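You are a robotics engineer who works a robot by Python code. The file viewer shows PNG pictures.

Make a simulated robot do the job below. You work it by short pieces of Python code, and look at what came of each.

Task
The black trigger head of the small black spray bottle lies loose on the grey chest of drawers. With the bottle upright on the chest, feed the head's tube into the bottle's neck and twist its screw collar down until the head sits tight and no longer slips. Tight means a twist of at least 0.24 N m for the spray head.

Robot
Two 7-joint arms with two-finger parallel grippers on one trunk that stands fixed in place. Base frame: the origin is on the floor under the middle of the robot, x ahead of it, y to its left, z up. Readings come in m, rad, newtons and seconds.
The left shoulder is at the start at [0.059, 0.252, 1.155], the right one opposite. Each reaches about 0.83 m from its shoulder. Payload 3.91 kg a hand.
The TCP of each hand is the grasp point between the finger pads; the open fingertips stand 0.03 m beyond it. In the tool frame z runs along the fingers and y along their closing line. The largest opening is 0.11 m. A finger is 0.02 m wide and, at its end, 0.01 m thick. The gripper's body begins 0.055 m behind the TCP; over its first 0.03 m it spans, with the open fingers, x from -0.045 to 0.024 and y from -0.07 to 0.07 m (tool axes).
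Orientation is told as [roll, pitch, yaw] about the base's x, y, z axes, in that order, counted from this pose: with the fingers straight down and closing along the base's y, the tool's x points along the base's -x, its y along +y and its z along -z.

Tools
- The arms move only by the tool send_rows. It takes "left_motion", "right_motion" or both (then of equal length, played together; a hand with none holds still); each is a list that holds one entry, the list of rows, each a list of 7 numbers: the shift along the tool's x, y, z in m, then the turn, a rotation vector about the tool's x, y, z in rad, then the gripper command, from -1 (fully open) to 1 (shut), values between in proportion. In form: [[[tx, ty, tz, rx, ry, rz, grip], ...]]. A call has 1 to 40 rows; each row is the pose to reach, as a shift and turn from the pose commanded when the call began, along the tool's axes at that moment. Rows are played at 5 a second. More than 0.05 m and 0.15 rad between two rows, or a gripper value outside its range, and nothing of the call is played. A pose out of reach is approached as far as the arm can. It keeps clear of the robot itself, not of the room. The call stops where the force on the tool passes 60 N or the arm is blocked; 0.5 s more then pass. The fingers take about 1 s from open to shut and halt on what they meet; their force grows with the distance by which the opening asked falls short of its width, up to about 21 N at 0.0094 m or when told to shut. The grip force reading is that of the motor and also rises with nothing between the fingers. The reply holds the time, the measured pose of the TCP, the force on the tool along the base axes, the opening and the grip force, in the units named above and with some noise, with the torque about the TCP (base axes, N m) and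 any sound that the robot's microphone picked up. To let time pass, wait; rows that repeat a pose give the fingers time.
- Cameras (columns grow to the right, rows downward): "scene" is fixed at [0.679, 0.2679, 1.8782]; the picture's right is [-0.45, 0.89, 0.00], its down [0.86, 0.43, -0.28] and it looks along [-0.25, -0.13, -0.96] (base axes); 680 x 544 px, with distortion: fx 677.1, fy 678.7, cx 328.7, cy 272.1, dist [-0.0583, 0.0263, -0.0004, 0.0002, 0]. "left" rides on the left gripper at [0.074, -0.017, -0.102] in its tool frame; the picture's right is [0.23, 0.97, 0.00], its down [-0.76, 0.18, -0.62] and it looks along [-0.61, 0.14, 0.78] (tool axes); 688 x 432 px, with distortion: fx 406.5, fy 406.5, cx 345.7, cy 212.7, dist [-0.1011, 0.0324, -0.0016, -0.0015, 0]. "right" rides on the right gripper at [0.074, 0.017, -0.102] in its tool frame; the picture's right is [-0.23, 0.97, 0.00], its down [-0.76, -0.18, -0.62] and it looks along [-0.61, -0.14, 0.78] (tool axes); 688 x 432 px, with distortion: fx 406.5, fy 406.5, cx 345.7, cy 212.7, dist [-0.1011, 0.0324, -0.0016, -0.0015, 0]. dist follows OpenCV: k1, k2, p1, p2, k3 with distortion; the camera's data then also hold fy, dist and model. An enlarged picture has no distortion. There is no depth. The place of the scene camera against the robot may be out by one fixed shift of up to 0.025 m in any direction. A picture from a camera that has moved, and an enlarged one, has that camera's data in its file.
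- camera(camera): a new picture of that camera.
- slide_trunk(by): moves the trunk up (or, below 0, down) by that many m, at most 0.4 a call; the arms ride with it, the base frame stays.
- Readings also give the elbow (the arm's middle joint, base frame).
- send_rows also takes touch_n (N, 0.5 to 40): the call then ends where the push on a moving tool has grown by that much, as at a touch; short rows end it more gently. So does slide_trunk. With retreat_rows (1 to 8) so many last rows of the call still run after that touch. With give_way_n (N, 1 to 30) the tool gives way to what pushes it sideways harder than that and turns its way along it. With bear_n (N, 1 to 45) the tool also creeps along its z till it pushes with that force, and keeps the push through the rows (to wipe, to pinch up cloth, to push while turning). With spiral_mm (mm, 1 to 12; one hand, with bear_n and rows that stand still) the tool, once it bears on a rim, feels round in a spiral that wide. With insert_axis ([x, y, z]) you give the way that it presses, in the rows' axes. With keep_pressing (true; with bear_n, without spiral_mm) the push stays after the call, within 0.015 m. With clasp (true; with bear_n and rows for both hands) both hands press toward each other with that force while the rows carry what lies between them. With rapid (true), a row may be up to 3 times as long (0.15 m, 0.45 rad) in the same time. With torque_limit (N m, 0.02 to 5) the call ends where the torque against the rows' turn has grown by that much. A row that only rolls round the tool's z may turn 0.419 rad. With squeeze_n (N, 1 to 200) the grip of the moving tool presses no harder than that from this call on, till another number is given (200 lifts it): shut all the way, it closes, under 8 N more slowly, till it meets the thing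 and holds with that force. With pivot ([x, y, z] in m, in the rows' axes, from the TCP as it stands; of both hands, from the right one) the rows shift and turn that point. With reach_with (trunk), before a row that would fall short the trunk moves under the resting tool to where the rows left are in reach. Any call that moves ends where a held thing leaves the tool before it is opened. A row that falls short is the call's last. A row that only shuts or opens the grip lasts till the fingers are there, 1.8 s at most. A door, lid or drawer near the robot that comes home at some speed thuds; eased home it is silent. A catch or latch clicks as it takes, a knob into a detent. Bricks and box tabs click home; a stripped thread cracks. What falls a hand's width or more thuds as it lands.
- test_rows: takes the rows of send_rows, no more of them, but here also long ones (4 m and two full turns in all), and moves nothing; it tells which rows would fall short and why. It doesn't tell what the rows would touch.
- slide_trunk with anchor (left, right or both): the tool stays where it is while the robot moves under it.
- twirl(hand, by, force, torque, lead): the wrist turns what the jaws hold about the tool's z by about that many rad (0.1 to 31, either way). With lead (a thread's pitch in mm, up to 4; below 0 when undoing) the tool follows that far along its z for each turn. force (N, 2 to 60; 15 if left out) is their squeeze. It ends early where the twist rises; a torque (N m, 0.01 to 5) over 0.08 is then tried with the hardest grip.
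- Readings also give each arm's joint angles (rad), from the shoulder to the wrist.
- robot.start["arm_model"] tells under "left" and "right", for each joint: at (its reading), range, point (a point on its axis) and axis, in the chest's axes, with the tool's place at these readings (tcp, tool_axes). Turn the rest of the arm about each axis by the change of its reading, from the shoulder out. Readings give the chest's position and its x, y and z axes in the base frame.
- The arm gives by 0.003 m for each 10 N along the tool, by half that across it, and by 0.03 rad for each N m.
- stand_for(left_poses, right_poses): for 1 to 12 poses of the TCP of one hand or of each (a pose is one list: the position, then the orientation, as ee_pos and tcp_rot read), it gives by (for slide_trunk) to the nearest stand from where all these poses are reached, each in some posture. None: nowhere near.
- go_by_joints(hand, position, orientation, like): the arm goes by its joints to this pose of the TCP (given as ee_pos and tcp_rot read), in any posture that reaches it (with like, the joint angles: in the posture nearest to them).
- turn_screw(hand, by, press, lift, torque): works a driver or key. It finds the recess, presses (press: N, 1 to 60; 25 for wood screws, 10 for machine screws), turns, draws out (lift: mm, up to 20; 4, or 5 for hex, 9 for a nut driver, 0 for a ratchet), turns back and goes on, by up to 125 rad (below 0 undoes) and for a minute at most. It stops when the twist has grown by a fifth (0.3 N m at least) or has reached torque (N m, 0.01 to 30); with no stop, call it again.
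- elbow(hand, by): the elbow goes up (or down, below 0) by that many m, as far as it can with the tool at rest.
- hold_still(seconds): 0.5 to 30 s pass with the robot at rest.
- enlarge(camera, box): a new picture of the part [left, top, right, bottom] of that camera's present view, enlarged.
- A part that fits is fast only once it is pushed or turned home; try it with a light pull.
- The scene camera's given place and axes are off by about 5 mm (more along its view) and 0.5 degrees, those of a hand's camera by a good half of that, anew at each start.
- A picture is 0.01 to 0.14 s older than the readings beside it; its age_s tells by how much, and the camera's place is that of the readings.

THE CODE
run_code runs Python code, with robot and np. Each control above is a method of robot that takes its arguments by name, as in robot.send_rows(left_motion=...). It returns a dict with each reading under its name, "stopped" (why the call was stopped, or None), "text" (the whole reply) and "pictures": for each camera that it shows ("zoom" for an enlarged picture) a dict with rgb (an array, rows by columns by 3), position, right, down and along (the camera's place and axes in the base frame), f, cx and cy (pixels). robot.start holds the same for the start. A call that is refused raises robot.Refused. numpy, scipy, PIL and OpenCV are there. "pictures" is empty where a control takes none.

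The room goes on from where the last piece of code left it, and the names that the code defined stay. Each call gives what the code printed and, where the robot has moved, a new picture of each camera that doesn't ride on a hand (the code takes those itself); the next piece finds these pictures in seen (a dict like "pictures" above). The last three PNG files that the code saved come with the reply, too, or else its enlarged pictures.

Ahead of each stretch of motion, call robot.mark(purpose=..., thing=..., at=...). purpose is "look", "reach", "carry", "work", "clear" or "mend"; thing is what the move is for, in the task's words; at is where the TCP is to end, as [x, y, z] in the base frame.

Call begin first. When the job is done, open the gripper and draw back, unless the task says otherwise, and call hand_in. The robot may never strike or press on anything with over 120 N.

Request:
begin()

```text
The code runs in /workdir/runs/start0.
clock: 0.0
left_ee_pos: [0.4564, 0.1389, 1.2925]
left_tcp_rot: [-0.001, 0.0, 0.0]
left_ft_force: [-0.5, -0.6, -0.7]
left_ft_torque: [-0.02, -0.01, -0.01]
left_opening: 0.1102
left_finger_force: 0.1
left_joint angles: [2.621, 0.454, -1.454, 1.408, 2.101, -2.011, 1.11]
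left_elbow: [0.3128, 0.3726, 1.3383]
right_ee_pos: [0.3656, 0.0117, 1.2927]
right_tcp_rot: [-0.001, 0.001, -0.001]
right_ft_force: [0.6, -0.4, -0.8]
right_ft_torque: [0.01, -0.03, 0.02]
right_opening: 0.1098
right_finger_force: 0.0
right_joint angles: [2.553, 0.106, -1.197, 1.443, -1.028, 2.011, -1.574]
right_elbow: [0.3396, -0.2624, 1.3364]
trunk travel left (down, up): [-0.417, 0.097]
chest position: [0.0408, 0.0001, 1.1625]
chest axes: [[0.9066, 0.0, -0.4221], [0.0, 1.0, 0.0], [0.4221, 0.0, 0.9066]]
at 0 s; pictures: scene
```

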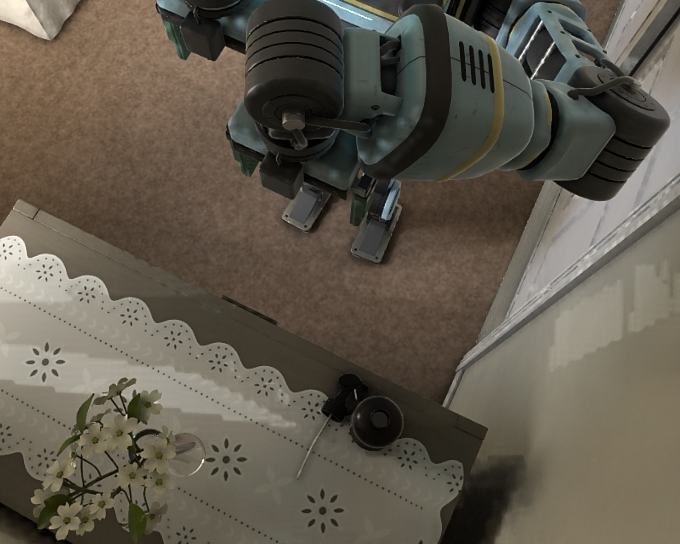

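```python
from PIL import Image
import json
def save(p,name):
    Image.fromarray(np.asarray(p['rgb']).astype('uint8')).save(name)
print(robot.start.keys())
print({k:v for k,v in robot.start['pictures']['scene'].items() if k!='rgb'})
print(robot.start['arm_model'])
z=robot.enlarge(camera='scene',box=[280,360,420,490]); zs=z['pictures']['zoom']; save(zs,'z1.png')
print({k:v for k,v in zs.items() if k!='rgb'}, zs['rgb'].shape)
l=robot.camera(camera='left'); save(l['pictures']['left'],'l.png')
r=robot.camera(camera='right'); save(r['pictures']['right'],'r.png')
print(l['text'])
print({k:v for k,v in l['pictures']['left'].items() if k!='rgb'})
```

```text
dict_keys(['stopped', 'text', 'clock', 'left_ee_pos', 'left_tcp_rot', 'left_ft_force', 'left_ft_torque', 'left_opening', 'left_finger_force', 'left_joint angles', 'left_elbow', 'right_ee_pos', 'right_tcp_rot', 'right_ft_force', 'right_ft_torque', 'right_opening', 'right_finger_force', 'right_joint angles', 'right_elbow', 'trunk travel left (down, up)', 'chest position', 'chest axes', 'pictures', 'arm_model'])
{'position': array([0.679 , 0.2679, 1.8782]), 'right': array([-0.4483,  0.8939,  0.    ]), 'down': array([ 0.8571,  0.4299, -0.2839]), 'along': array([-0.2538, -0.1273, -0.9589]), 'f': 677.1, 'cx': 328.7, 'cy': 272.1, 'fy': 678.7, 'dist': array([-0.0583,  0.0263, -0.0004,  0.0002,  0.    ]), 'model': 'radial', 'age_s': 0.032}
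{'left': {'at': [2.62166, 0.45326, -1.45386, 1.40883, 2.10085, -2.0101, 1.11003], 'range': [[-1.15192, 2.96706], [-0.40143, 2.56563], [-2.56563, 2.56563], [0.03491, 2.51327], [-2.86234, 2.86234], [-2.00713, 2.00713], [-3.00197, 3.00197]], 'point': [[0.02, 0.182, 0.0], [0.02, 0.252, 0.0], [0.0646, 0.2957, 0.0779], [0.1721, 0.3709, 0.2727], [0.203, 0.3085, 0.3483], [0.2417, 0.1392, 0.4643], [0.2649, 0.1391, 0.4144]], 'axis': [[0.0, -1.0, 0.0], [-0.8678, 0.0, 0.4969], [-0.4467, -0.4379, -0.7802], [0.8873, -0.1049, -0.4492], [-0.1853, 0.8107, -0.5554], [-0.813, -0.444, -0.3767], [-0.4208, 0.0007, 0.9072]], 'slides': [False, False, False, False, False, False, False], 'tcp': [0.3217, 0.139, 0.292], 'tool_axes': [[-0.9072, 0.0007, -0.4208], [0.0009, 1.0, -0.0004], [0.4208, -0.0007, -0.9072]]}, 'right': {'at': [2.55342, 0.10612, -1.19799, 1.44356, -1.02852, 2.00992, -1.57464], 'range': [[-1.15192, 2.96706], [-0.40143, 2.56563], [-2.56563, 2.56563], [0.03491, 2.51327], [-2.86234, 2.86234], [-2.00713, 2.00713], [-3.00197, 3.00197]], 'point': [[0.02, -0.182, 0.0], [0.02, -0.252, 0.0], [0.0751, -0.2626, 0.0826], [0.1961, -0.2595, 0.2839], [0.1962, -0.1772, 0.3454], [0.1594, 0.0119, 0.4262], [0.1826, 0.0119, 0.3764]], 'axis': [[0.0, -1.0, 0.0], [0.832, 0.0, -0.5548], [0.5517, -0.106, 0.8273], [-0.7963, -0.3621, 0.4846], [-0.1762, 0.9051, 0.3869], [-0.9066, 0.0039, -0.4219], [0.4219, -0.0001, -0.9066]], 'slides': [False, False, False, False, False, False, False], 'tcp': [0.2395, 0.0119, 0.254], 'tool_axes': [[-0.9066, 0.0, -0.4219], [0.0, 1.0, -0.0001], [0.4219, -0.0001, -0.9066]]}}
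{'position': array([0.679 , 0.2679, 1.8782]), 'right': array([-0.4483,  0.8939,  0.    ]), 'down': array([ 0.8571,  0.4299, -0.2839]), 'along': array([-0.2538, -0.1273, -0.9589]), 'f': 2815.6, 'cx': 250.7, 'cy': -365.3, 'age_s': 0.032} (545, 680, 3)
taken
{'position': array([0.3827, 0.122 , 1.3949]), 'right': array([-2.253e-01,  9.743e-01,  2.000e-04]), 'down': array([0.7633, 0.1763, 0.6216]), 'along': array([ 0.6056,  0.1402, -0.7833]), 'f': 406.5, 'cx': 345.7, 'cy': 212.7, 'fy': 406.5, 'dist': array([-0.1011,  0.0324, -0.0016, -0.0015,  0.    ]), 'model': 'radial', 'age_s': 0.02}
at 0 s; pictures: z1.png, l.png, r.png
```

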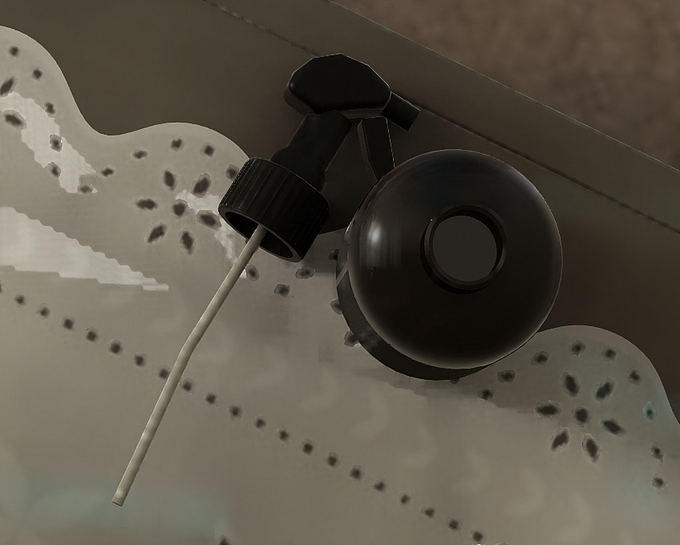

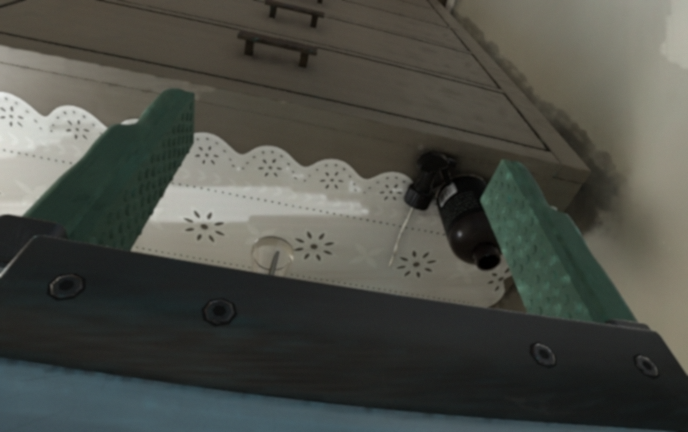

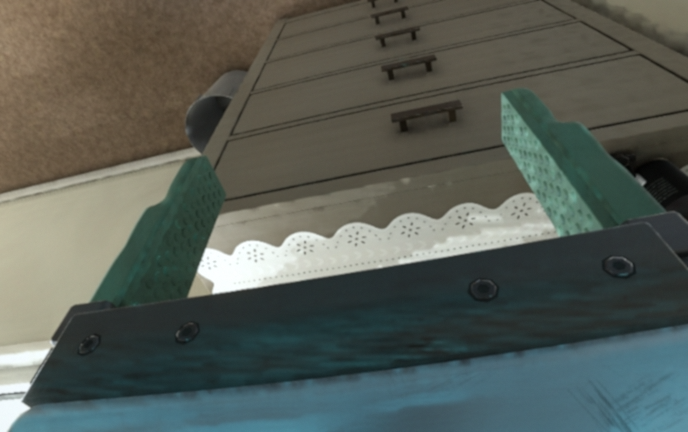

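```python
z=robot.enlarge(camera='left',box=[370,140,530,280]); zl=z['pictures']['zoom']; save(zl,'z2.png')
print({k:v for k,v in zl.items() if k!='rgb'}, zl['rgb'].shape)
z=robot.enlarge(camera='scene',box=[310,365,410,455]); zs2=z['pictures']['zoom']; 
def gam(p,name,g=0.5,s=1):
    a=(np.asarray(p['rgb'])/255.)**g*255
    im=Image.fromarray(a.astype('uint8'))
    if s!=1: im=im.resize((int(im.width*s),int(im.height*s)),Image.LANCZOS)
    im.save(name)
gam(zs2,'z3.png'); gam(zl,'z2g.png')
print({k:v for k,v in zs2.items() if k!='rgb'}, zs2['rgb'].shape)
```

```text
{'position': array([0.3827, 0.122 , 1.3949]), 'right': array([-2.253e-01,  9.743e-01,  2.000e-04]), 'down': array([0.7633, 0.1763, 0.6216]), 'along': array([ 0.6056,  0.1402, -0.7833]), 'f': 1227.2, 'cx': 21.8, 'cy': 224.1, 'age_s': 0.02} (433, 688, 3)
{'position': array([0.679 , 0.2679, 1.8782]), 'right': array([-0.4483,  0.8939,  0.    ]), 'down': array([ 0.8571,  0.4299, -0.2839]), 'along': array([-0.2538, -0.1273, -0.9589]), 'f': 4077.6, 'cx': 150.4, 'cy': -559.3, 'age_s': 0.032} (545, 680, 3)
at 0 s; pictures: z2.png, z3.png, z2g.png
```

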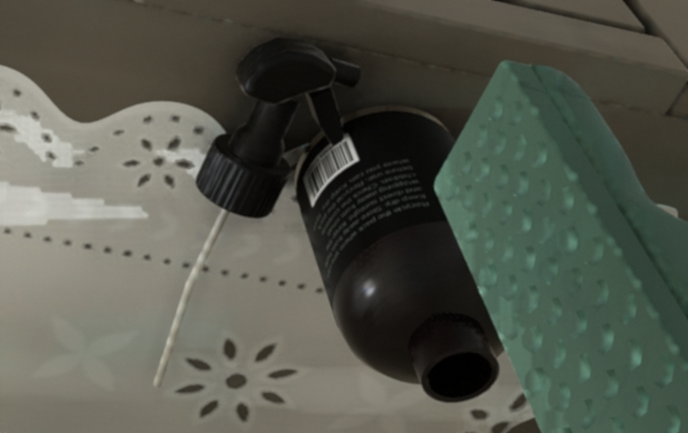

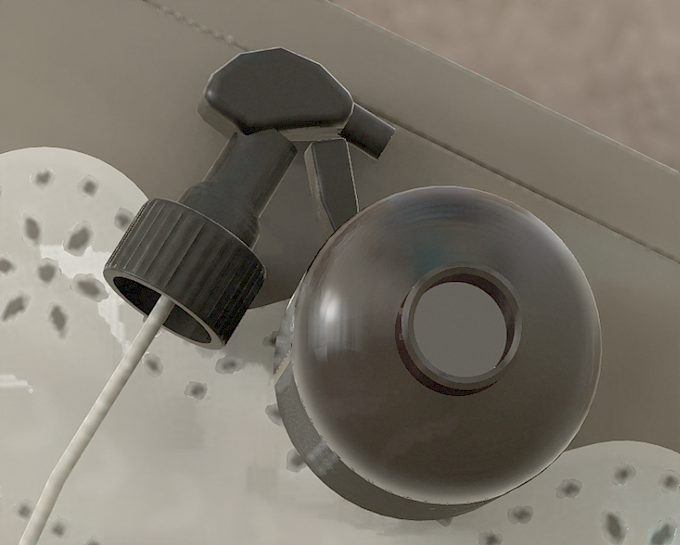

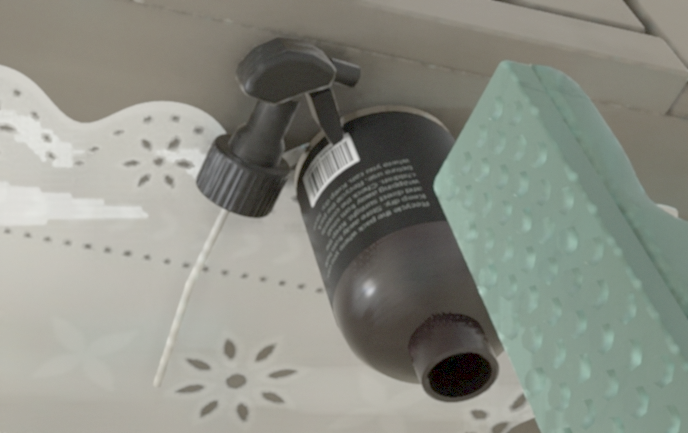

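```python
import cv2
from scipy.spatial.transform import Rotation as Rot
def ray(p,uv):
    f=p['f']; fy=p.get('fy',f)
    if 'dist' in p and p['dist'] is not None:
        K=np.array([[f,0,p['cx']],[0,fy,p['cy']],[0,0,1]])
        x,y=cv2.undistortPoints(np.array([[uv]],float),K,np.array(p['dist']))[0,0]
    else:
        x=(uv[0]-p['cx'])/f; y=(uv[1]-p['cy'])/fy
    d=x*np.array(p['right'])+y*np.array(p['down'])+np.array(p['along'])
    return np.array(p['position'],float), d/np.linalg.norm(d)
def proj(p,X):
    X=np.asarray(X,float)-p['position']
    x=X@p['right']/(X@p['along']); y=X@p['down']/(X@p['along'])
    f=p['f']; fy=p.get('fy',f)
    if 'dist' in p:
        k1,k2,p1,p2,k3=p['dist']; r2=x*x+y*y; s=1+k1*r2+k2*r2*r2
        x,y=x*s+2*p1*x*y+p2*(r2+2*x*x), y*s+p1*(r2+2*y*y)+2*p2*x*y
    return np.array([f*x+p['cx'],fy*y+p['cy']]).T
def tri(*obs):
    A=np.zeros((3,3));b=np.zeros(3);R=[ray(p,uv) for p,uv in obs]
    for o,d in R:
        M=np.eye(3)-np.outer(d,d);A+=M;b+=M@o
    X=np.linalg.solve(A,b)
    return X,[np.round((np.eye(3)-np.outer(d,d))@(X-o),4) for o,d in R]
def onz(p,uv,z):
    o,d=ray(p,uv); return o+d*(z-o[2])/d[2]
S=robot.start['pictures']['scene']; L=l['pictures']['left']; Rr=r['pictures']['right']
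np.set_printoptions(precision=4,suppress=True)
for n,o in dict(tip=[(zs,(118,503)),(zl,(157,386))],neck=[(zs,(464,247)),(zl,(461,377))],noz=[(zs2,(387,142)),(zl,(358,74))],
  fl1=[(zs,(180,209)),(zl,(159,161))],fl2=[(S,(322,510)),(zl,(236,381))],fl3=[(S,(227,459)),(L,(314,246))],fl4=[(S,(45,362)),(L,(204,227))],
  corner=[(S,(487,428)),(L,(589,170))]).items():
    print(n,*tri(*o))
```

```text
tip [0.7016 0.2437 1.069 ] [array([-0.0019,  0.0043, -0.0002]), array([ 0.0019, -0.0043,  0.0002])]
neck [0.6032 0.2966 1.147 ] [array([-0.0031,  0.0044,  0.0005]), array([ 0.0031, -0.0044, -0.0005])]
noz [0.5667 0.2716 1.05  ] [array([-0.0034,  0.005 ,  0.0004]), array([ 0.0034, -0.005 , -0.0004])]
fl1 [0.6208 0.2217 1.04  ] [array([-0.0024,  0.0049, -0.0001]), array([ 0.0024, -0.0049,  0.0001])]
fl2 [0.7188 0.2848 1.0411] [array([-0.0023,  0.0046, -0.0001]), array([ 0.0023, -0.0046,  0.0001])]
fl3 [0.7194 0.1562 1.0373] [array([-0.0012,  0.0043, -0.0007]), array([ 0.0012, -0.0043,  0.0007])]
fl4 [ 0.706  -0.0199  1.0882] [array([-0.0121,  0.0559, -0.0258]), array([ 0.0121, -0.0559,  0.0258])]
corner [0.5442 0.4197 1.0422] [array([-0.0032,  0.0029,  0.001 ]), array([ 0.0032, -0.0029, -0.001 ])]
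at 0 s; pictures: none, as the robot has not moved
```

```python
for uv in [(545,185),(478,345),(443,402)]: print('floor',onz(S,uv,0))
for uv in [(487,428),(20,200),(440,544)]: print('top',onz(S,uv,1.04))
for h in ['left','right']:
    P=np.array(robot.start[h+'_ee_pos'])
    for s in (-1,1): print(h,s,proj(S,P+[0,s*0.06,-0.03]))
z=robot.enlarge(camera='scene',box=[215,110,395,250]); zf=z['pictures']['zoom']; gam(zf,'zf.png',0.6,1.5)
z=robot.enlarge(camera='scene',box=[315,368,380,426]); zh=z['pictures']['zoom']; gam(zh,'zh.png',0.45,1.5)
print({k:v for k,v in zh.items() if k!='rgb'})
z=robot.enlarge(camera='left',box=[395,145,475,215]); zlh=z['pictures']['zoom']; gam(zlh,'zlh.png',0.5,1.5)
print({k:v for k,v in zlh.items() if k!='rgb'})
```

```text
floor [-0.3567  0.4809 -0.    ]
floor [0.1844 0.4896 0.    ]
floor [0.3731 0.4658 0.    ]
top [0.5472 0.4171 1.04  ]
top [ 0.5535 -0.2611  1.04  ]
top [0.6937 0.4203 1.04  ]
left -1 [259.0366 173.8953]
left 1 [368.0433 224.8569]
right -1 [194.1979  54.0761]
right 1 [294.8331  98.6101]
{'position': array([0.679 , 0.2679, 1.8782]), 'right': array([-0.4483,  0.8939,  0.    ]), 'down': array([ 0.8571,  0.4299, -0.2839]), 'along': array([-0.2538, -0.1273, -0.9589]), 'f': 6340.3, 'cx': 163.1, 'cy': -897.5, 'age_s': 0.032}
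{'position': array([0.3827, 0.122 , 1.3949]), 'right': array([-0.2253,  0.9743,  0.0002]), 'down': array([0.7633, 0.1763, 0.6216]), 'along': array([ 0.6056,  0.1402, -0.7833]), 'f': 2483.6, 'cx': -207.5, 'cy': 418.4, 'age_s': 0.02}
at 0 s; pictures: zf.png, zh.png, zlh.png
```

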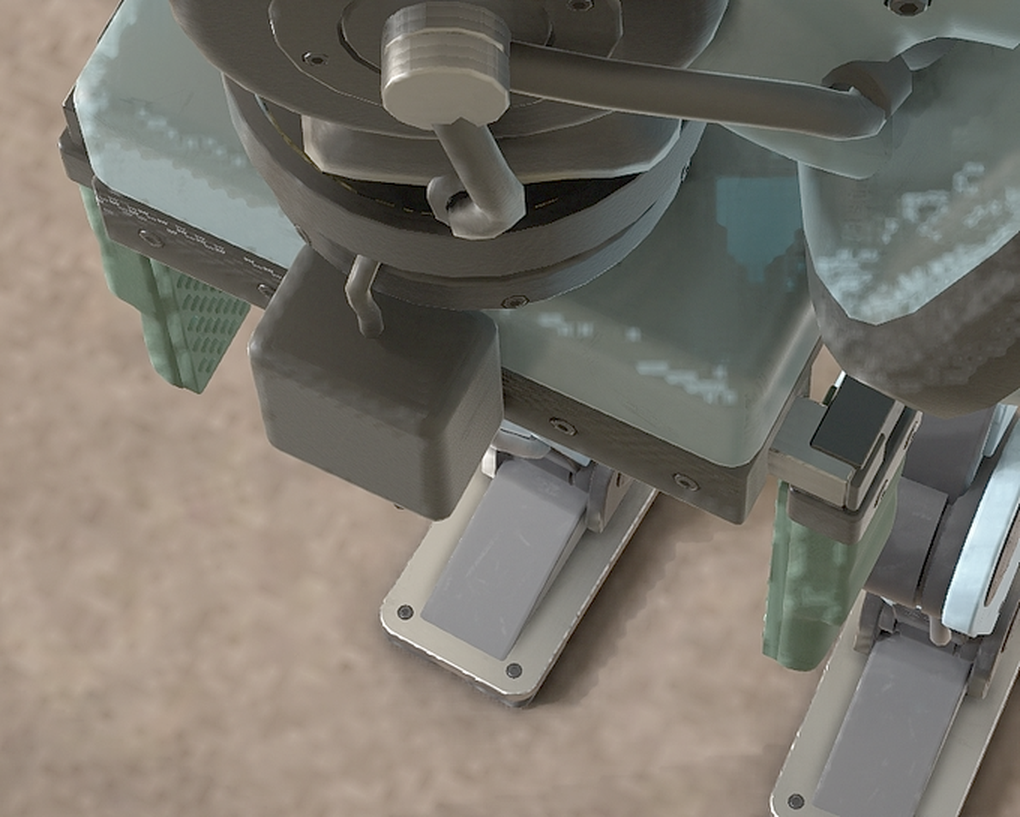

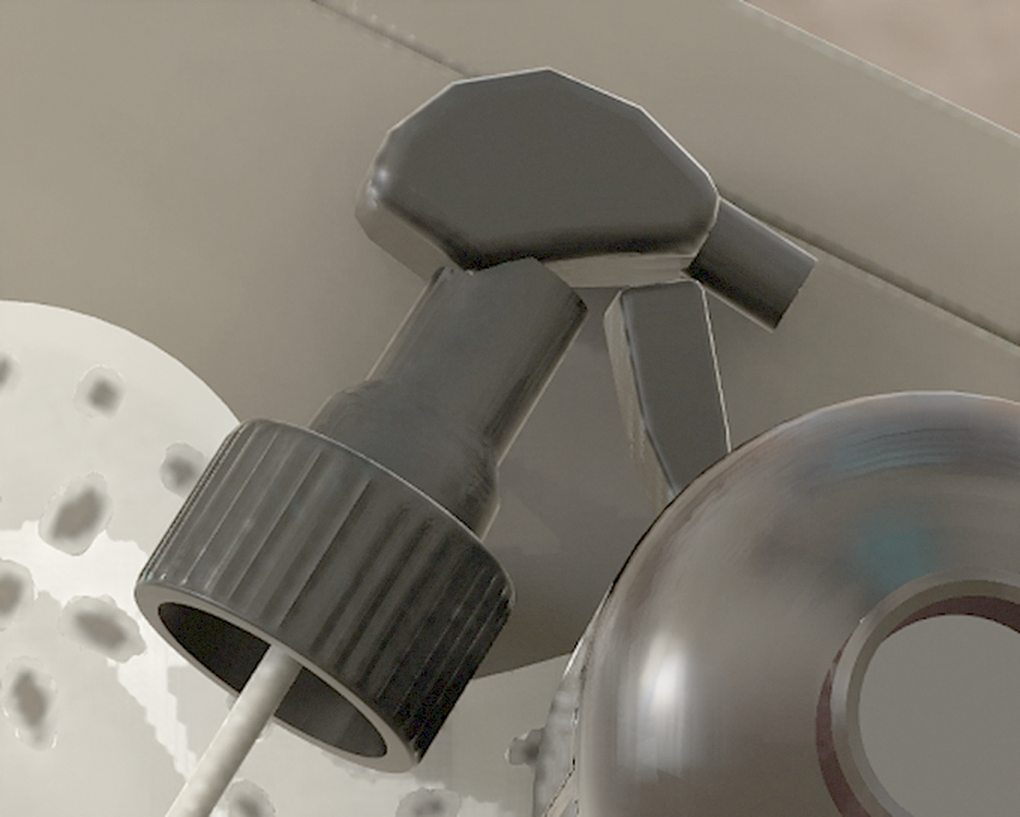

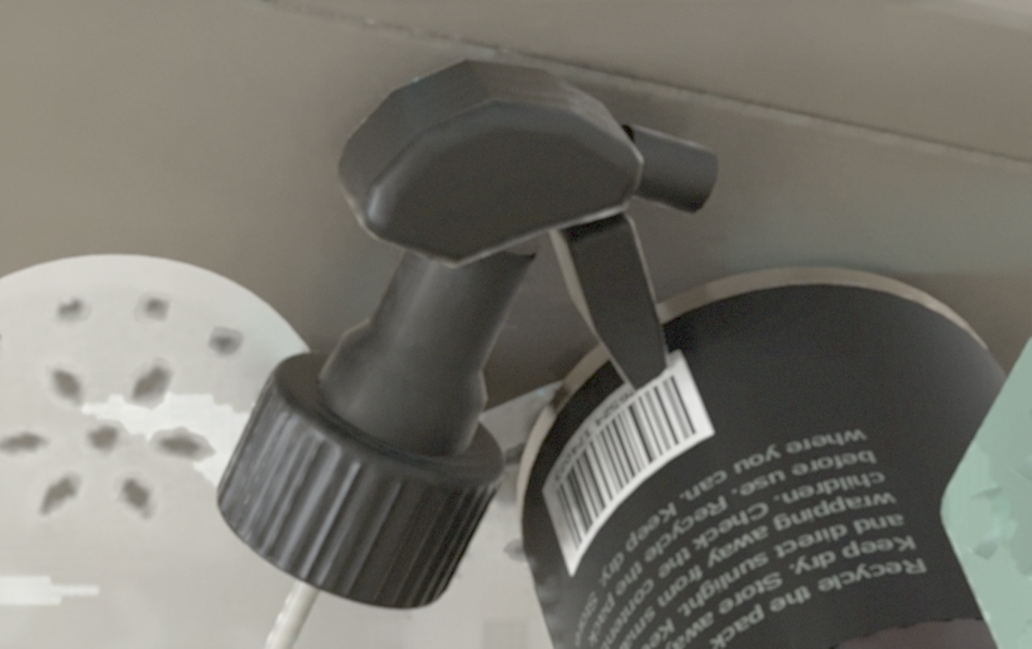

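```python
z=robot.enlarge(camera='right',box=[470,70,690,250]); zrf=z['pictures']['zoom']; gam(zrf,'zrf.png',0.7,1.5)
z=robot.enlarge(camera='left',box=[20,70,240,260]); zlf=z['pictures']['zoom']; gam(zlf,'zlf.png',0.55,1.5)
z=robot.enlarge(camera='left',box=[450,145,670,335]); zlf2=z['pictures']['zoom']; gam(zlf2,'zlf2.png',0.7,1.5)
for uv in [(202,393),(762,655)]:
    print(onz(zf,np.array(uv)/1.5,1.2625))
```

```text
Traceback (most recent call last):
  File "code5", line 2, in <module>
    z=robot.enlarge(camera='right',box=[470,70,690,250]); zrf=z['pictures']['zoom']; gam(zrf,'zrf.png',0.7,1.5)
Refused: 690 is not a number from 0 to 688
at 0 s; pictures: none, as the robot has not moved
```

```python
z=robot.enlarge(camera='right',box=[470,70,688,250]); zrf=z['pictures']['zoom']; gam(zrf,'zrf.png',0.7,1.5)
z=robot.enlarge(camera='left',box=[20,70,240,260]); zlf=z['pictures']['zoom']; gam(zlf,'zlf.png',0.55,1.5)
z=robot.enlarge(camera='left',box=[450,145,670,335]); zlf2=z['pictures']['zoom']; gam(zlf2,'zlf2.png',0.7,1.5)
for uv in [(202,393),(762,655)]:
    print(onz(zf,np.array(uv)/1.5,1.2625))
```

```text
[0.4631 0.0728 1.2625]
[0.463  0.1821 1.2625]
at 0 s; pictures: zrf.png, zlf.png, zlf2.png
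```

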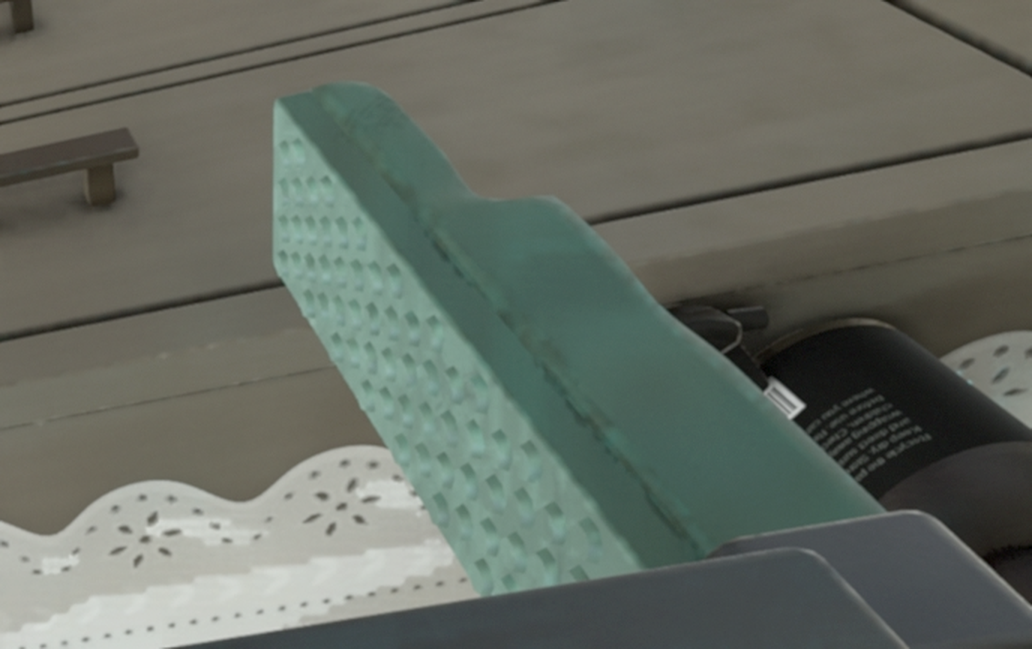

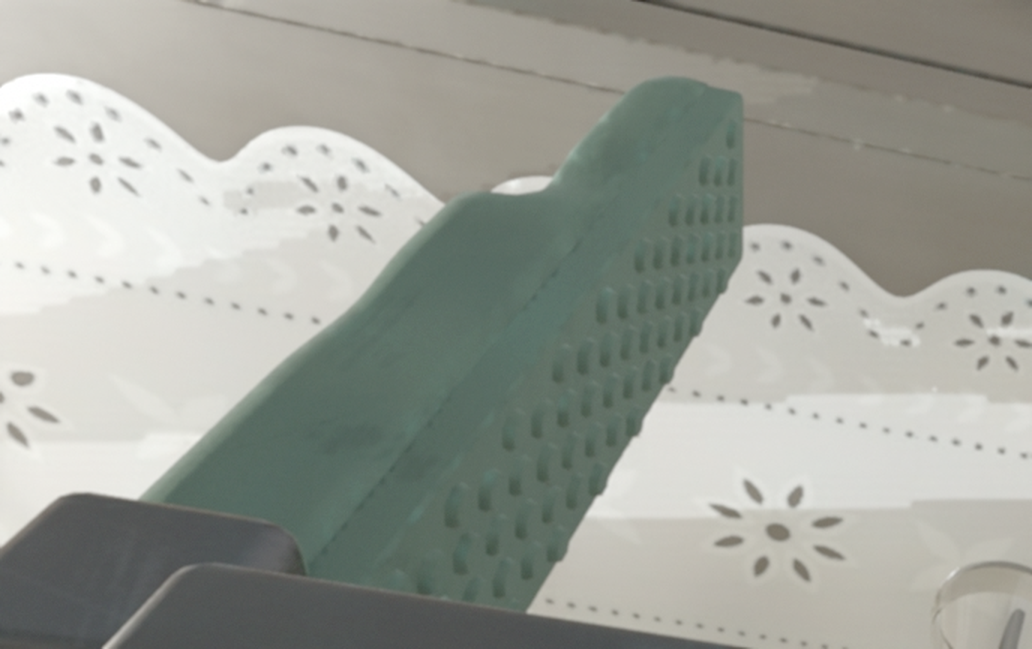

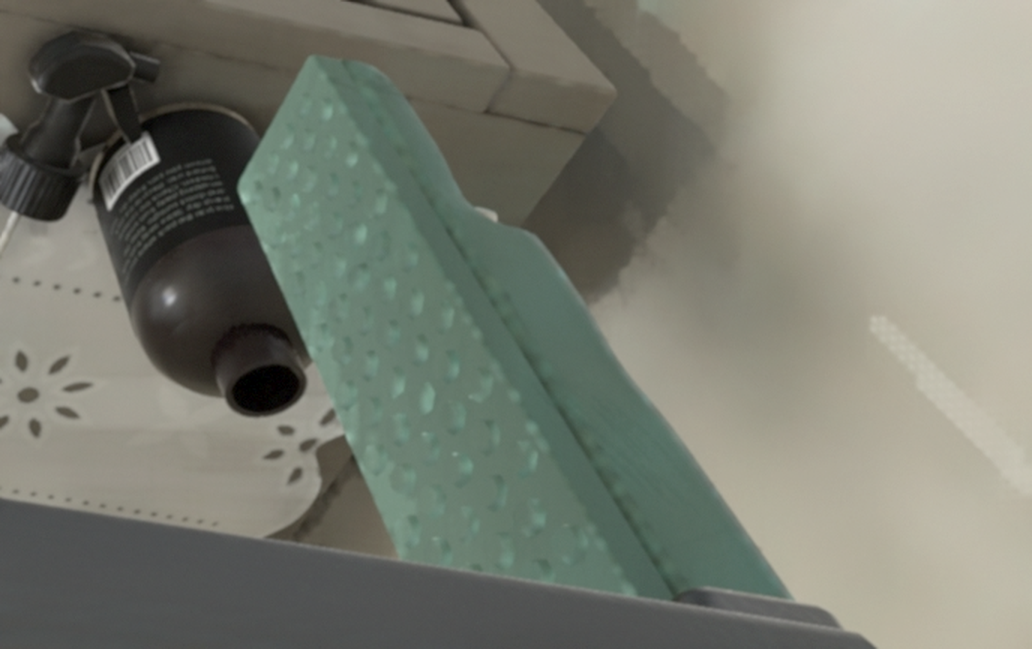

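```python
R0=np.diag([-1.,1,-1])
def Rm(rpy): return Rot.from_euler('xyz',rpy).as_matrix()@R0
def rpy(R): return Rot.from_matrix(R@R0.T).as_euler('xyz')
def pose(rd,h): return np.array(rd[h+'_ee_pos']),Rm(rd[h+'_tcp_rot'])
def intool(p,uv,P,R,y):
    o,d=ray(p,uv); o=R.T@(o-P); d=R.T@d
    return o+d*(y-o[1])/d[1]
PL,RL=pose(robot.start,'left'); PR,RR=pose(robot.start,'right')
a=lambda *u: np.array(u,float)/1.5
for uv in [(741,93),(741,262),(525,610),(370,570)]: print('L-',intool(zlf,a(*uv),PL,RL,-0.055))
for uv in [(311,56),(237,187),(400,560),(635,590)]: print('L+',intool(zlf2,a(*uv),PL,RL,0.055))
for uv in [(275,100),(274,265),(480,595),(612,572)]: print('R+',intool(zrf,a(*uv),PR,RR,0.055))
```

```text
L- [ 0.0114 -0.055   0.0285]
L- [-0.0084 -0.055   0.0282]
L- [-0.0078 -0.055  -0.0285]
L- [ 0.0119 -0.055  -0.0451]
L+ [0.0137 0.055  0.0224]
L+ [-0.0052  0.055   0.0228]
L+ [-0.0054  0.055  -0.0315]
L+ [ 0.0142  0.055  -0.0484]
R+ [0.0134 0.055  0.0244]
R+ [-0.0044  0.055   0.0241]
R+ [-0.0052  0.055  -0.0261]
R+ [ 0.0103  0.055  -0.0408]
at 0 s; pictures: none, as the robot has not moved
```

```python
from scipy.optimize import least_squares
OBS=[]  # (cam, pic, uv, name, sigma_rad, holder pose or None)
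def ob(cam,p,uv,name,s=1.0,sig=0.001,hold=None): OBS.append((cam,{k:v for k,v in p.items() if k!='rgb'},(np.array(uv,float)+0.5)/s-0.5,name,sig,hold))
CAL={c:np.zeros(6) for c in ['scene','left','right']}
def fix(p,cam,c=None):
    c=CAL[cam] if c is None else c
    A=np.array([p['right'],p['down'],p['along']]).T
    q=dict(p); q['position']=np.array(p['position'])+A@c[:3]
    A2=A@Rot.from_rotvec(c[3:]).as_matrix(); q['right'],q['down'],q['along']=A2.T
    return q
KNOWN={}
for sx in (1,-1):
  for sy in (1,-1): KNOWN['ft%+d%+d'%(sx,sy)]=(sx,sy,0.11)
ob('left',zlf,(741,93),'ft+1-1',1.5,0.002,(PL,RL));ob('left',zlf,(741,262),'ft-1-1',1.5,0.002,(PL,RL))
ob('left',zlf2,(311,56),'ft+1+1',1.5,0.002,(PL,RL));ob('left',zlf2,(237,187),'ft-1+1',1.5,0.002,(PL,RL))
ob('right',zrf,(275,100),'ft+1+1',1.5,0.002,(PR,RR));ob('right',zrf,(274,265),'ft-1+1',1.5,0.002,(PR,RR))
ob('right',Rr,(205,156),'ft+1-1',1,0.004,(PR,RR));ob('right',Rr,(225,196),'ft-1-1',1,0.004,(PR,RR))
ob('scene',zf,(202,393),'ft-1-1',1.5,0.001,(PL,RL));ob('scene',zf,(762,655),'ft-1+1',1.5,0.001,(PL,RL))
for n,o in dict(tip=[(zs,(118,503)),(zl,(157,386))],neck=[(zs2,(461,328)),(zl,(461,377))],
  fl1=[(zs,(180,209)),(zl,(159,161))],fl2=[(S,(322.5,510.5)),(zl,(236,381))],fl3=[(S,(227,459)),(L,(314,246))],
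  bend=[(zs,(186,354)),(zl,(189,284))],
  corner=[(S,(487,428)),(L,(589,170))]).items():
    ob('scene',*o[0],n); ob('left',*o[1],n,sig=0.002)
ob('scene',zh,(797,295),'noz',1.5); ob('left',zlh,(708,181),'noz',1.5); ob('right',zrf,(765,318),'noz',1.5,0.002)
ob('scene',zh,(720,199),'hfront',1.5); ob('left',zlh,(643,160),'hfront',1.5,0.002)
ob('scene',zh,(700,281),'trig',1.5); ob('left',zlh,(630,216),'trig',1.5,0.002)
def solve(verbose=True):
    names=sorted({o[3] for o in OBS if o[3] not in KNOWN})
    X0=[]
    for n in names:
        A=np.zeros((3,3));b=np.zeros(3)
        for cam,p,uv,nn,sig,hold in OBS:
            if nn!=n: continue
            o,d=ray(fix(p,cam),uv)
            if hold is not None: o=hold[1].T@(o-hold[0]); d=hold[1].T@d
            M=np.eye(3)-np.outer(d,d);A+=M;b+=M@o
        X0.append(np.linalg.solve(A+1e-9*np.eye(3),b))
    cams=['scene','left','right']
    loc=[]
    for cam,p,uv,nn,sig,hold in OBS:
        A=np.array([p['right'],p['down'],p['along']]).T; d=np.linalg.solve(A,ray(p,uv)[1]); loc.append((A,d[:2]/d[2]))
    def res(x):
        out=[]; Rc=[Rot.from_rotvec(x[6*i+3:6*i+6]).as_matrix() for i in range(3)]
        for (cam,p,uv,n,sig,hold),(A,m) in zip(OBS,loc):
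            i=cams.index(cam)
            if n in KNOWN:
                sx,sy,op=KNOWN[n]; X=np.array([sx*x[19],sy*op/2,x[18]])
            else: j=names.index(n); X=x[20+3*j:23+3*j]
            if hold is not None: X=hold[0]+hold[1]@X
            v=Rc[i].T@(np.linalg.solve(A,X-p['position'])-x[6*i:6*i+3])
            out+=list((v[:2]/v[2]-m)/sig)
        out+=list(x[0:3]/0.012)+list(x[3:6]/0.006)+list(x[6:9]/0.002)+list(x[9:12]/0.004)+list(x[12:15]/0.002)+list(x[15:18]/0.004)+[(x[18]-0.028)/0.003,(x[19]-0.01)/0.0005]
        return np.array(out)
    s=least_squares(res,np.r_[CAL['scene'],CAL['left'],CAL['right'],0.028,0.01,np.ravel(X0)],loss='soft_l1',x_scale=0.001)
    x=s.x; sd=np.sqrt(np.diag(np.linalg.pinv(s.jac.T@s.jac)))
    for i,c in enumerate(cams): CAL[c]=x[6*i:6*i+6].copy()
    PT={n:x[20+3*j:23+3*j].copy() for j,n in enumerate(names)}
    if verbose:
        print(CAL,'tip z, halfwidth',x[18:20])
        for j,n in enumerate(names):
            if not n.startswith('_'): print(n,PT[n],'+-',sd[20+3*j:23+3*j])
        rr=res(x)
        print('big',[(o[0],o[3],np.round(rr[2*k:2*k+2],1)) for k,o in enumerate(OBS) if np.hypot(*rr[2*k:2*k+2])>2])
    return PT
PT=solve()
```

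```text
{'scene': array([ 0.0068,  0.0069, -0.0099, -0.001 ,  0.0034,  0.0025]), 'left': array([-0.002 ,  0.0003,  0.0049,  0.0018,  0.0019, -0.0027]), 'right': array([-0.0012,  0.0014, -0.0007, -0.0055, -0.0025,  0.0044])} tip z, halfwidth [0.0283 0.0096]
bend [0.6642 0.2497 1.0479] +- [0.0022 0.0015 0.0038]
corner [0.5494 0.4342 1.0247] +- [0.0017 0.003  0.0042]
fl1 [0.6268 0.2284 1.0272] +- [0.0019 0.0014 0.004 ]
fl2 [0.7278 0.2937 1.0273] +- [0.0028 0.0019 0.0042]
fl3 [0.7264 0.1614 1.0265] +- [0.0027 0.0013 0.0042]
hfront [0.569  0.2703 1.0411] +- [0.0016 0.0015 0.0038]
neck [0.6096 0.3059 1.1356] +- [0.0016 0.0015 0.0028]
noz [0.5725 0.2807 1.0358] +- [0.0016 0.0016 0.0036]
tip [0.7093 0.2509 1.0571] +- [0.0025 0.0015 0.0038]
trig [0.5762 0.2718 1.0407] +- [0.0016 0.0016 0.0038]
big []
at 0 s; pictures: none, as the robot has not moved
```

```python
zhc=fix(zh,'scene'); zs2c=fix(zs2,'scene')
for n,uv,zz in [('colL',(135,590),1.041),('colR',(417,762),1.041),('colL2',(243,421),1.038),('colR2',(515,590),1.038),('back1',(357,210),1.036),('back2',(388,133),1.036),('t1',(452,83),1.037),('t2',(547,68),1.037),('t3',(640,107),1.037),('noz1',(816,261),1.036),('noz2',(778,329),1.036),('stem1',(432,275),1.036),('stem2',(587,307),1.036),('cin1',(160,605),1.041),('cin2',(386,750),1.041)]:
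    print(n,onz(zhc,a(*uv),zz))
for n,uv,zz in [('bL',(293,345),1.10),('bR',(603,345),1.10),('bT',(448,186),1.10),('bB',(448,503),1.10),('nL',(401,328),1.1356),('nR',(522,328),1.1356),('niL',(409,328),1.1356),('niR',(515,328),1.1356)]:
    print(n,onz(zs2c,uv,zz))
print('trigger tip',onz(fix(zlh,'left'),a(652,378),1.041))
def topview(p,cam,z,x0,x1,y0,y1,name,res=0.0002,g=0.5):
    q=fix(p,cam); xs=np.arange(x1,x0,-res); ys=np.arange(y1,y0,-res)
    X,Y=np.meshgrid(xs,ys,indexing='ij'); uv=proj(q,np.c_[X.ravel(),Y.ravel(),np.full(X.size,z)]).reshape(*X.shape,2).astype('float32')
    im=cv2.remap(((p['rgb']/255.)**g*255).astype('uint8'),uv[...,0],uv[...,1],cv2.INTER_CUBIC)
    for x in np.arange(np.ceil(x0*100)/100,x1,0.01):
        k=int((x1-x)/res); cv2.line(im,(0,k),(im.shape[1],k),(0,160,255),1); cv2.putText(im,'%.2f'%x,(0,k-2),0,0.4,(255,0,0))
    for y in np.arange(np.ceil(y0*100)/100,y1,0.01):
        k=int((y1-y)/res); cv2.line(im,(k,0),(k,im.shape[0]),(0,160,255),1); cv2.putText(im,'%.2f'%y,(k+2,12),0,0.4,(255,0,0))
    Image.fromarray(im).save(name)
topview(zs,'scene',1.037,0.54,0.72,0.20,0.35,'top.png')
AM=robot.start['arm_model']
def fk(h,q,chest):
    m=AM[h]; R=np.eye(3); t=np.zeros(3); pts=[]
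    for i in range(7):
        p=np.array(m['point'][i]); ax=np.array(m['axis'][i]); ax/=np.linalg.norm(ax)
        pts.append(R@p+t)
        Ri=Rot.from_rotvec(ax*(q[i]-m['at'][i])).as_matrix()
        t=R@(p-Ri@p)+t; R=R@Ri
    cp,cR=chest
    return cp+cR@(R@np.array(m['tcp'])+t), cR@R@np.array(m['tool_axes']).T, [cp+cR@p for p in pts]
def chest(rd): return np.array(rd['chest position']),np.array(rd['chest axes']).T
for h in ['left','right']:
    P,R,pts=fk(h,robot.start[h+'_joint angles'],chest(robot.start)); print(P,R,np.array(pts),sep='\n')
```

```text
colL [0.6225 0.2391 1.041 ]
colR [0.6247 0.2676 1.041 ]
colL2 [0.6049 0.2409 1.038 ]
colR2 [0.6074 0.2688 1.038 ]
back1 [0.5836 0.2417 1.036 ]
back2 [0.5763 0.2411 1.036 ]
t1 [0.5699 0.2443 1.037 ]
t2 [0.5649 0.2513 1.037 ]
t3 [0.5643 0.2602 1.037 ]
noz1 [0.5695 0.2801 1.036 ]
noz2 [0.5764 0.2797 1.036 ]
stem1 [0.5858 0.2501 1.036 ]
stem2 [0.5822 0.2637 1.036 ]
cin1 [0.6227 0.2416 1.041 ]
cin2 [0.625  0.2648 1.041 ]
bL [0.6232 0.28   1.1   ]
bR [0.5971 0.3324 1.1   ]
bT [0.5833 0.2935 1.1   ]
bB [0.6362 0.3185 1.1   ]
nL [0.6146 0.2961 1.1356]
nR [0.6048 0.3156 1.1356]
niL [0.6139 0.2973 1.1356]
niR [0.6054 0.3145 1.1356]
trigger tip [0.5957 0.2825 1.041 ]
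[0.4559 0.1396 1.2913]
[[-1.0001 -0.0006 -0.0028]
 [-0.0005  1.     -0.0008]
 [ 0.0028 -0.0008 -1.0001]]
[[0.0589 0.1821 1.1541]
 [0.0589 0.2521 1.1541]
 [0.1323 0.2959 1.2058]
 [0.312  0.3712 1.3369]
 [0.372  0.309  1.3924]
 [0.4564 0.1398 1.4813]
 [0.4563 0.1397 1.4262]]
[0.365  0.0119 1.2919]
[[-1.      0.0002 -0.0012]
 [ 0.0002  1.     -0.0001]
 [ 0.0012 -0.0001 -1.    ]]
[[ 0.0589 -0.1819  1.1541]
 [ 0.0589 -0.2519  1.1541]
 [ 0.1438 -0.2625  1.2057]
 [ 0.3385 -0.2594  1.337 ]
 [ 0.3645 -0.1771  1.3928]
 [ 0.3653  0.0119  1.4818]
 [ 0.3653  0.0119  1.4269]]
at 0 s; pictures: top.png
```

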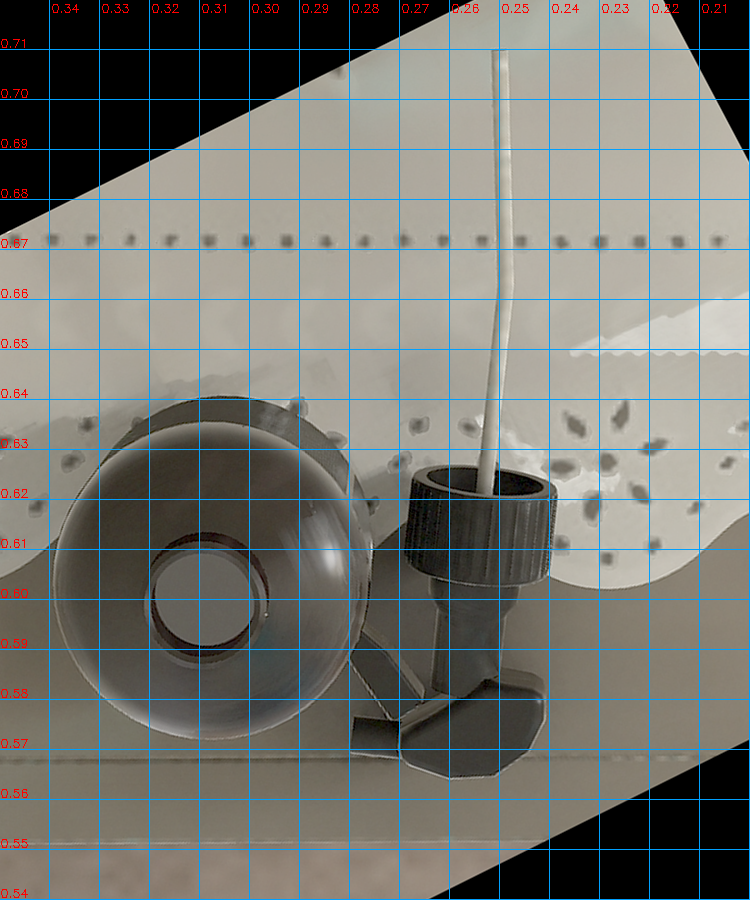

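```python
z=robot.enlarge(camera='scene',box=[400,0,680,460]); zw=z['pictures']['zoom']; gam(zw,'zw.png',0.7,1.5)
Sc=fix(S,'scene')
for uv in [(545,185),(478,345),(443,402)]: print('floor',onz(Sc,uv,0))
zfc=fix(zf,'scene')
for zz in [1.36,1.38,1.40,1.42,1.44]:
    print(zz,[onz(zfc,a(*uv),zz)[:2] for uv in [(250,345),(435,437),(497,318),(268,455),(445,520)]])
def Rdir(az,pitch,camtop=True):
    z=np.array([np.cos(pitch)*np.cos(az),np.cos(pitch)*np.sin(az),-np.sin(pitch)])
    y=np.array([-np.sin(az),np.cos(az),0])*(-1 if camtop else 1)
    return np.array([np.cross(y,z),y,z]).T
def ik(h,P,R,q0,ch,elb=None,w=0.003):
    rg=np.array(AM[h]['range']); q0=np.clip(q0,rg[:,0]+1e-3,rg[:,1]-1e-3)
    def f(q):
        p,r_,pts=fk(h,q,ch)
        e=[p-P,0.2*Rot.from_matrix(r_@R.T).as_rotvec(),w*0.1*(q-q0)]
        if elb is not None: e.append(0.01*(pts[3]-elb))
        return np.concatenate(e)
    s=least_squares(f,q0,bounds=(rg[:,0],rg[:,1]))
    return s.x,np.linalg.norm(s.fun[:6]),fk(h,s.x,ch)[2][3]
ch=chest(robot.start); D=np.pi/180
rng=np.random.default_rng(0)
for top in (True,False):
    R=Rdir(7*D,8*D,top); P=np.array([0.55,0.257,1.043]); sols=[]
    for k in range(25):
        q0=np.array(robot.start['left_joint angles']); q0[4:]=rng.uniform(-2,2,3)
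        q,e,el=ik('left',P,R,q0,ch,elb=np.array([0.31,0.34,1.35]),w=0.0003)
        if e<0.002 and not any(np.abs(q-s).max()<0.3 for s in sols): sols.append(q); print(top,q,el)
print(robot.test_rows(left_motion=[[[0,0.03,0.03,0,0,0,-1]]]))
```

```text
floor [-0.3557  0.5008  0.    ]
floor [ 0.1879  0.5078 -0.    ]
floor [0.3774 0.4832 0.    ]
1.36 [array([0.4894, 0.1165]), array([0.4903, 0.1482]), array([0.4689, 0.1477]), array([0.504 , 0.1273]), array([0.5015, 0.1557])]
1.38 [array([0.4968, 0.1227]), array([0.4977, 0.1532]), array([0.4771, 0.1526]), array([0.5108, 0.1331]), array([0.5084, 0.1604])]
1.4 [array([0.5042, 0.1288]), array([0.5051, 0.1581]), array([0.4853, 0.1576]), array([0.5177, 0.1388]), array([0.5154, 0.165 ])]
1.42 [array([0.5116, 0.135 ]), array([0.5124, 0.1631]), array([0.4935, 0.1626]), array([0.5246, 0.1446]), array([0.5223, 0.1697])]
1.44 [array([0.5191, 0.1411]), array([0.5198, 0.168 ]), array([0.5017, 0.1675]), array([0.5314, 0.1503]), array([0.5293, 0.1743])]
True [ 2.5683  0.7071 -2.5656  2.3023  0.0136 -1.4453 -0.8602] [0.2955 0.4558 1.2732]
False [ 2.5681  0.7071 -2.5656  2.3022  0.0135 -1.4454  2.2815] [0.2955 0.4558 1.2731]
{'stopped': None, 'text': 'every row is in reach', 'every row is in reach': '', 'pictures': {}}
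at 0 s; pictures: scene, zw.png
```

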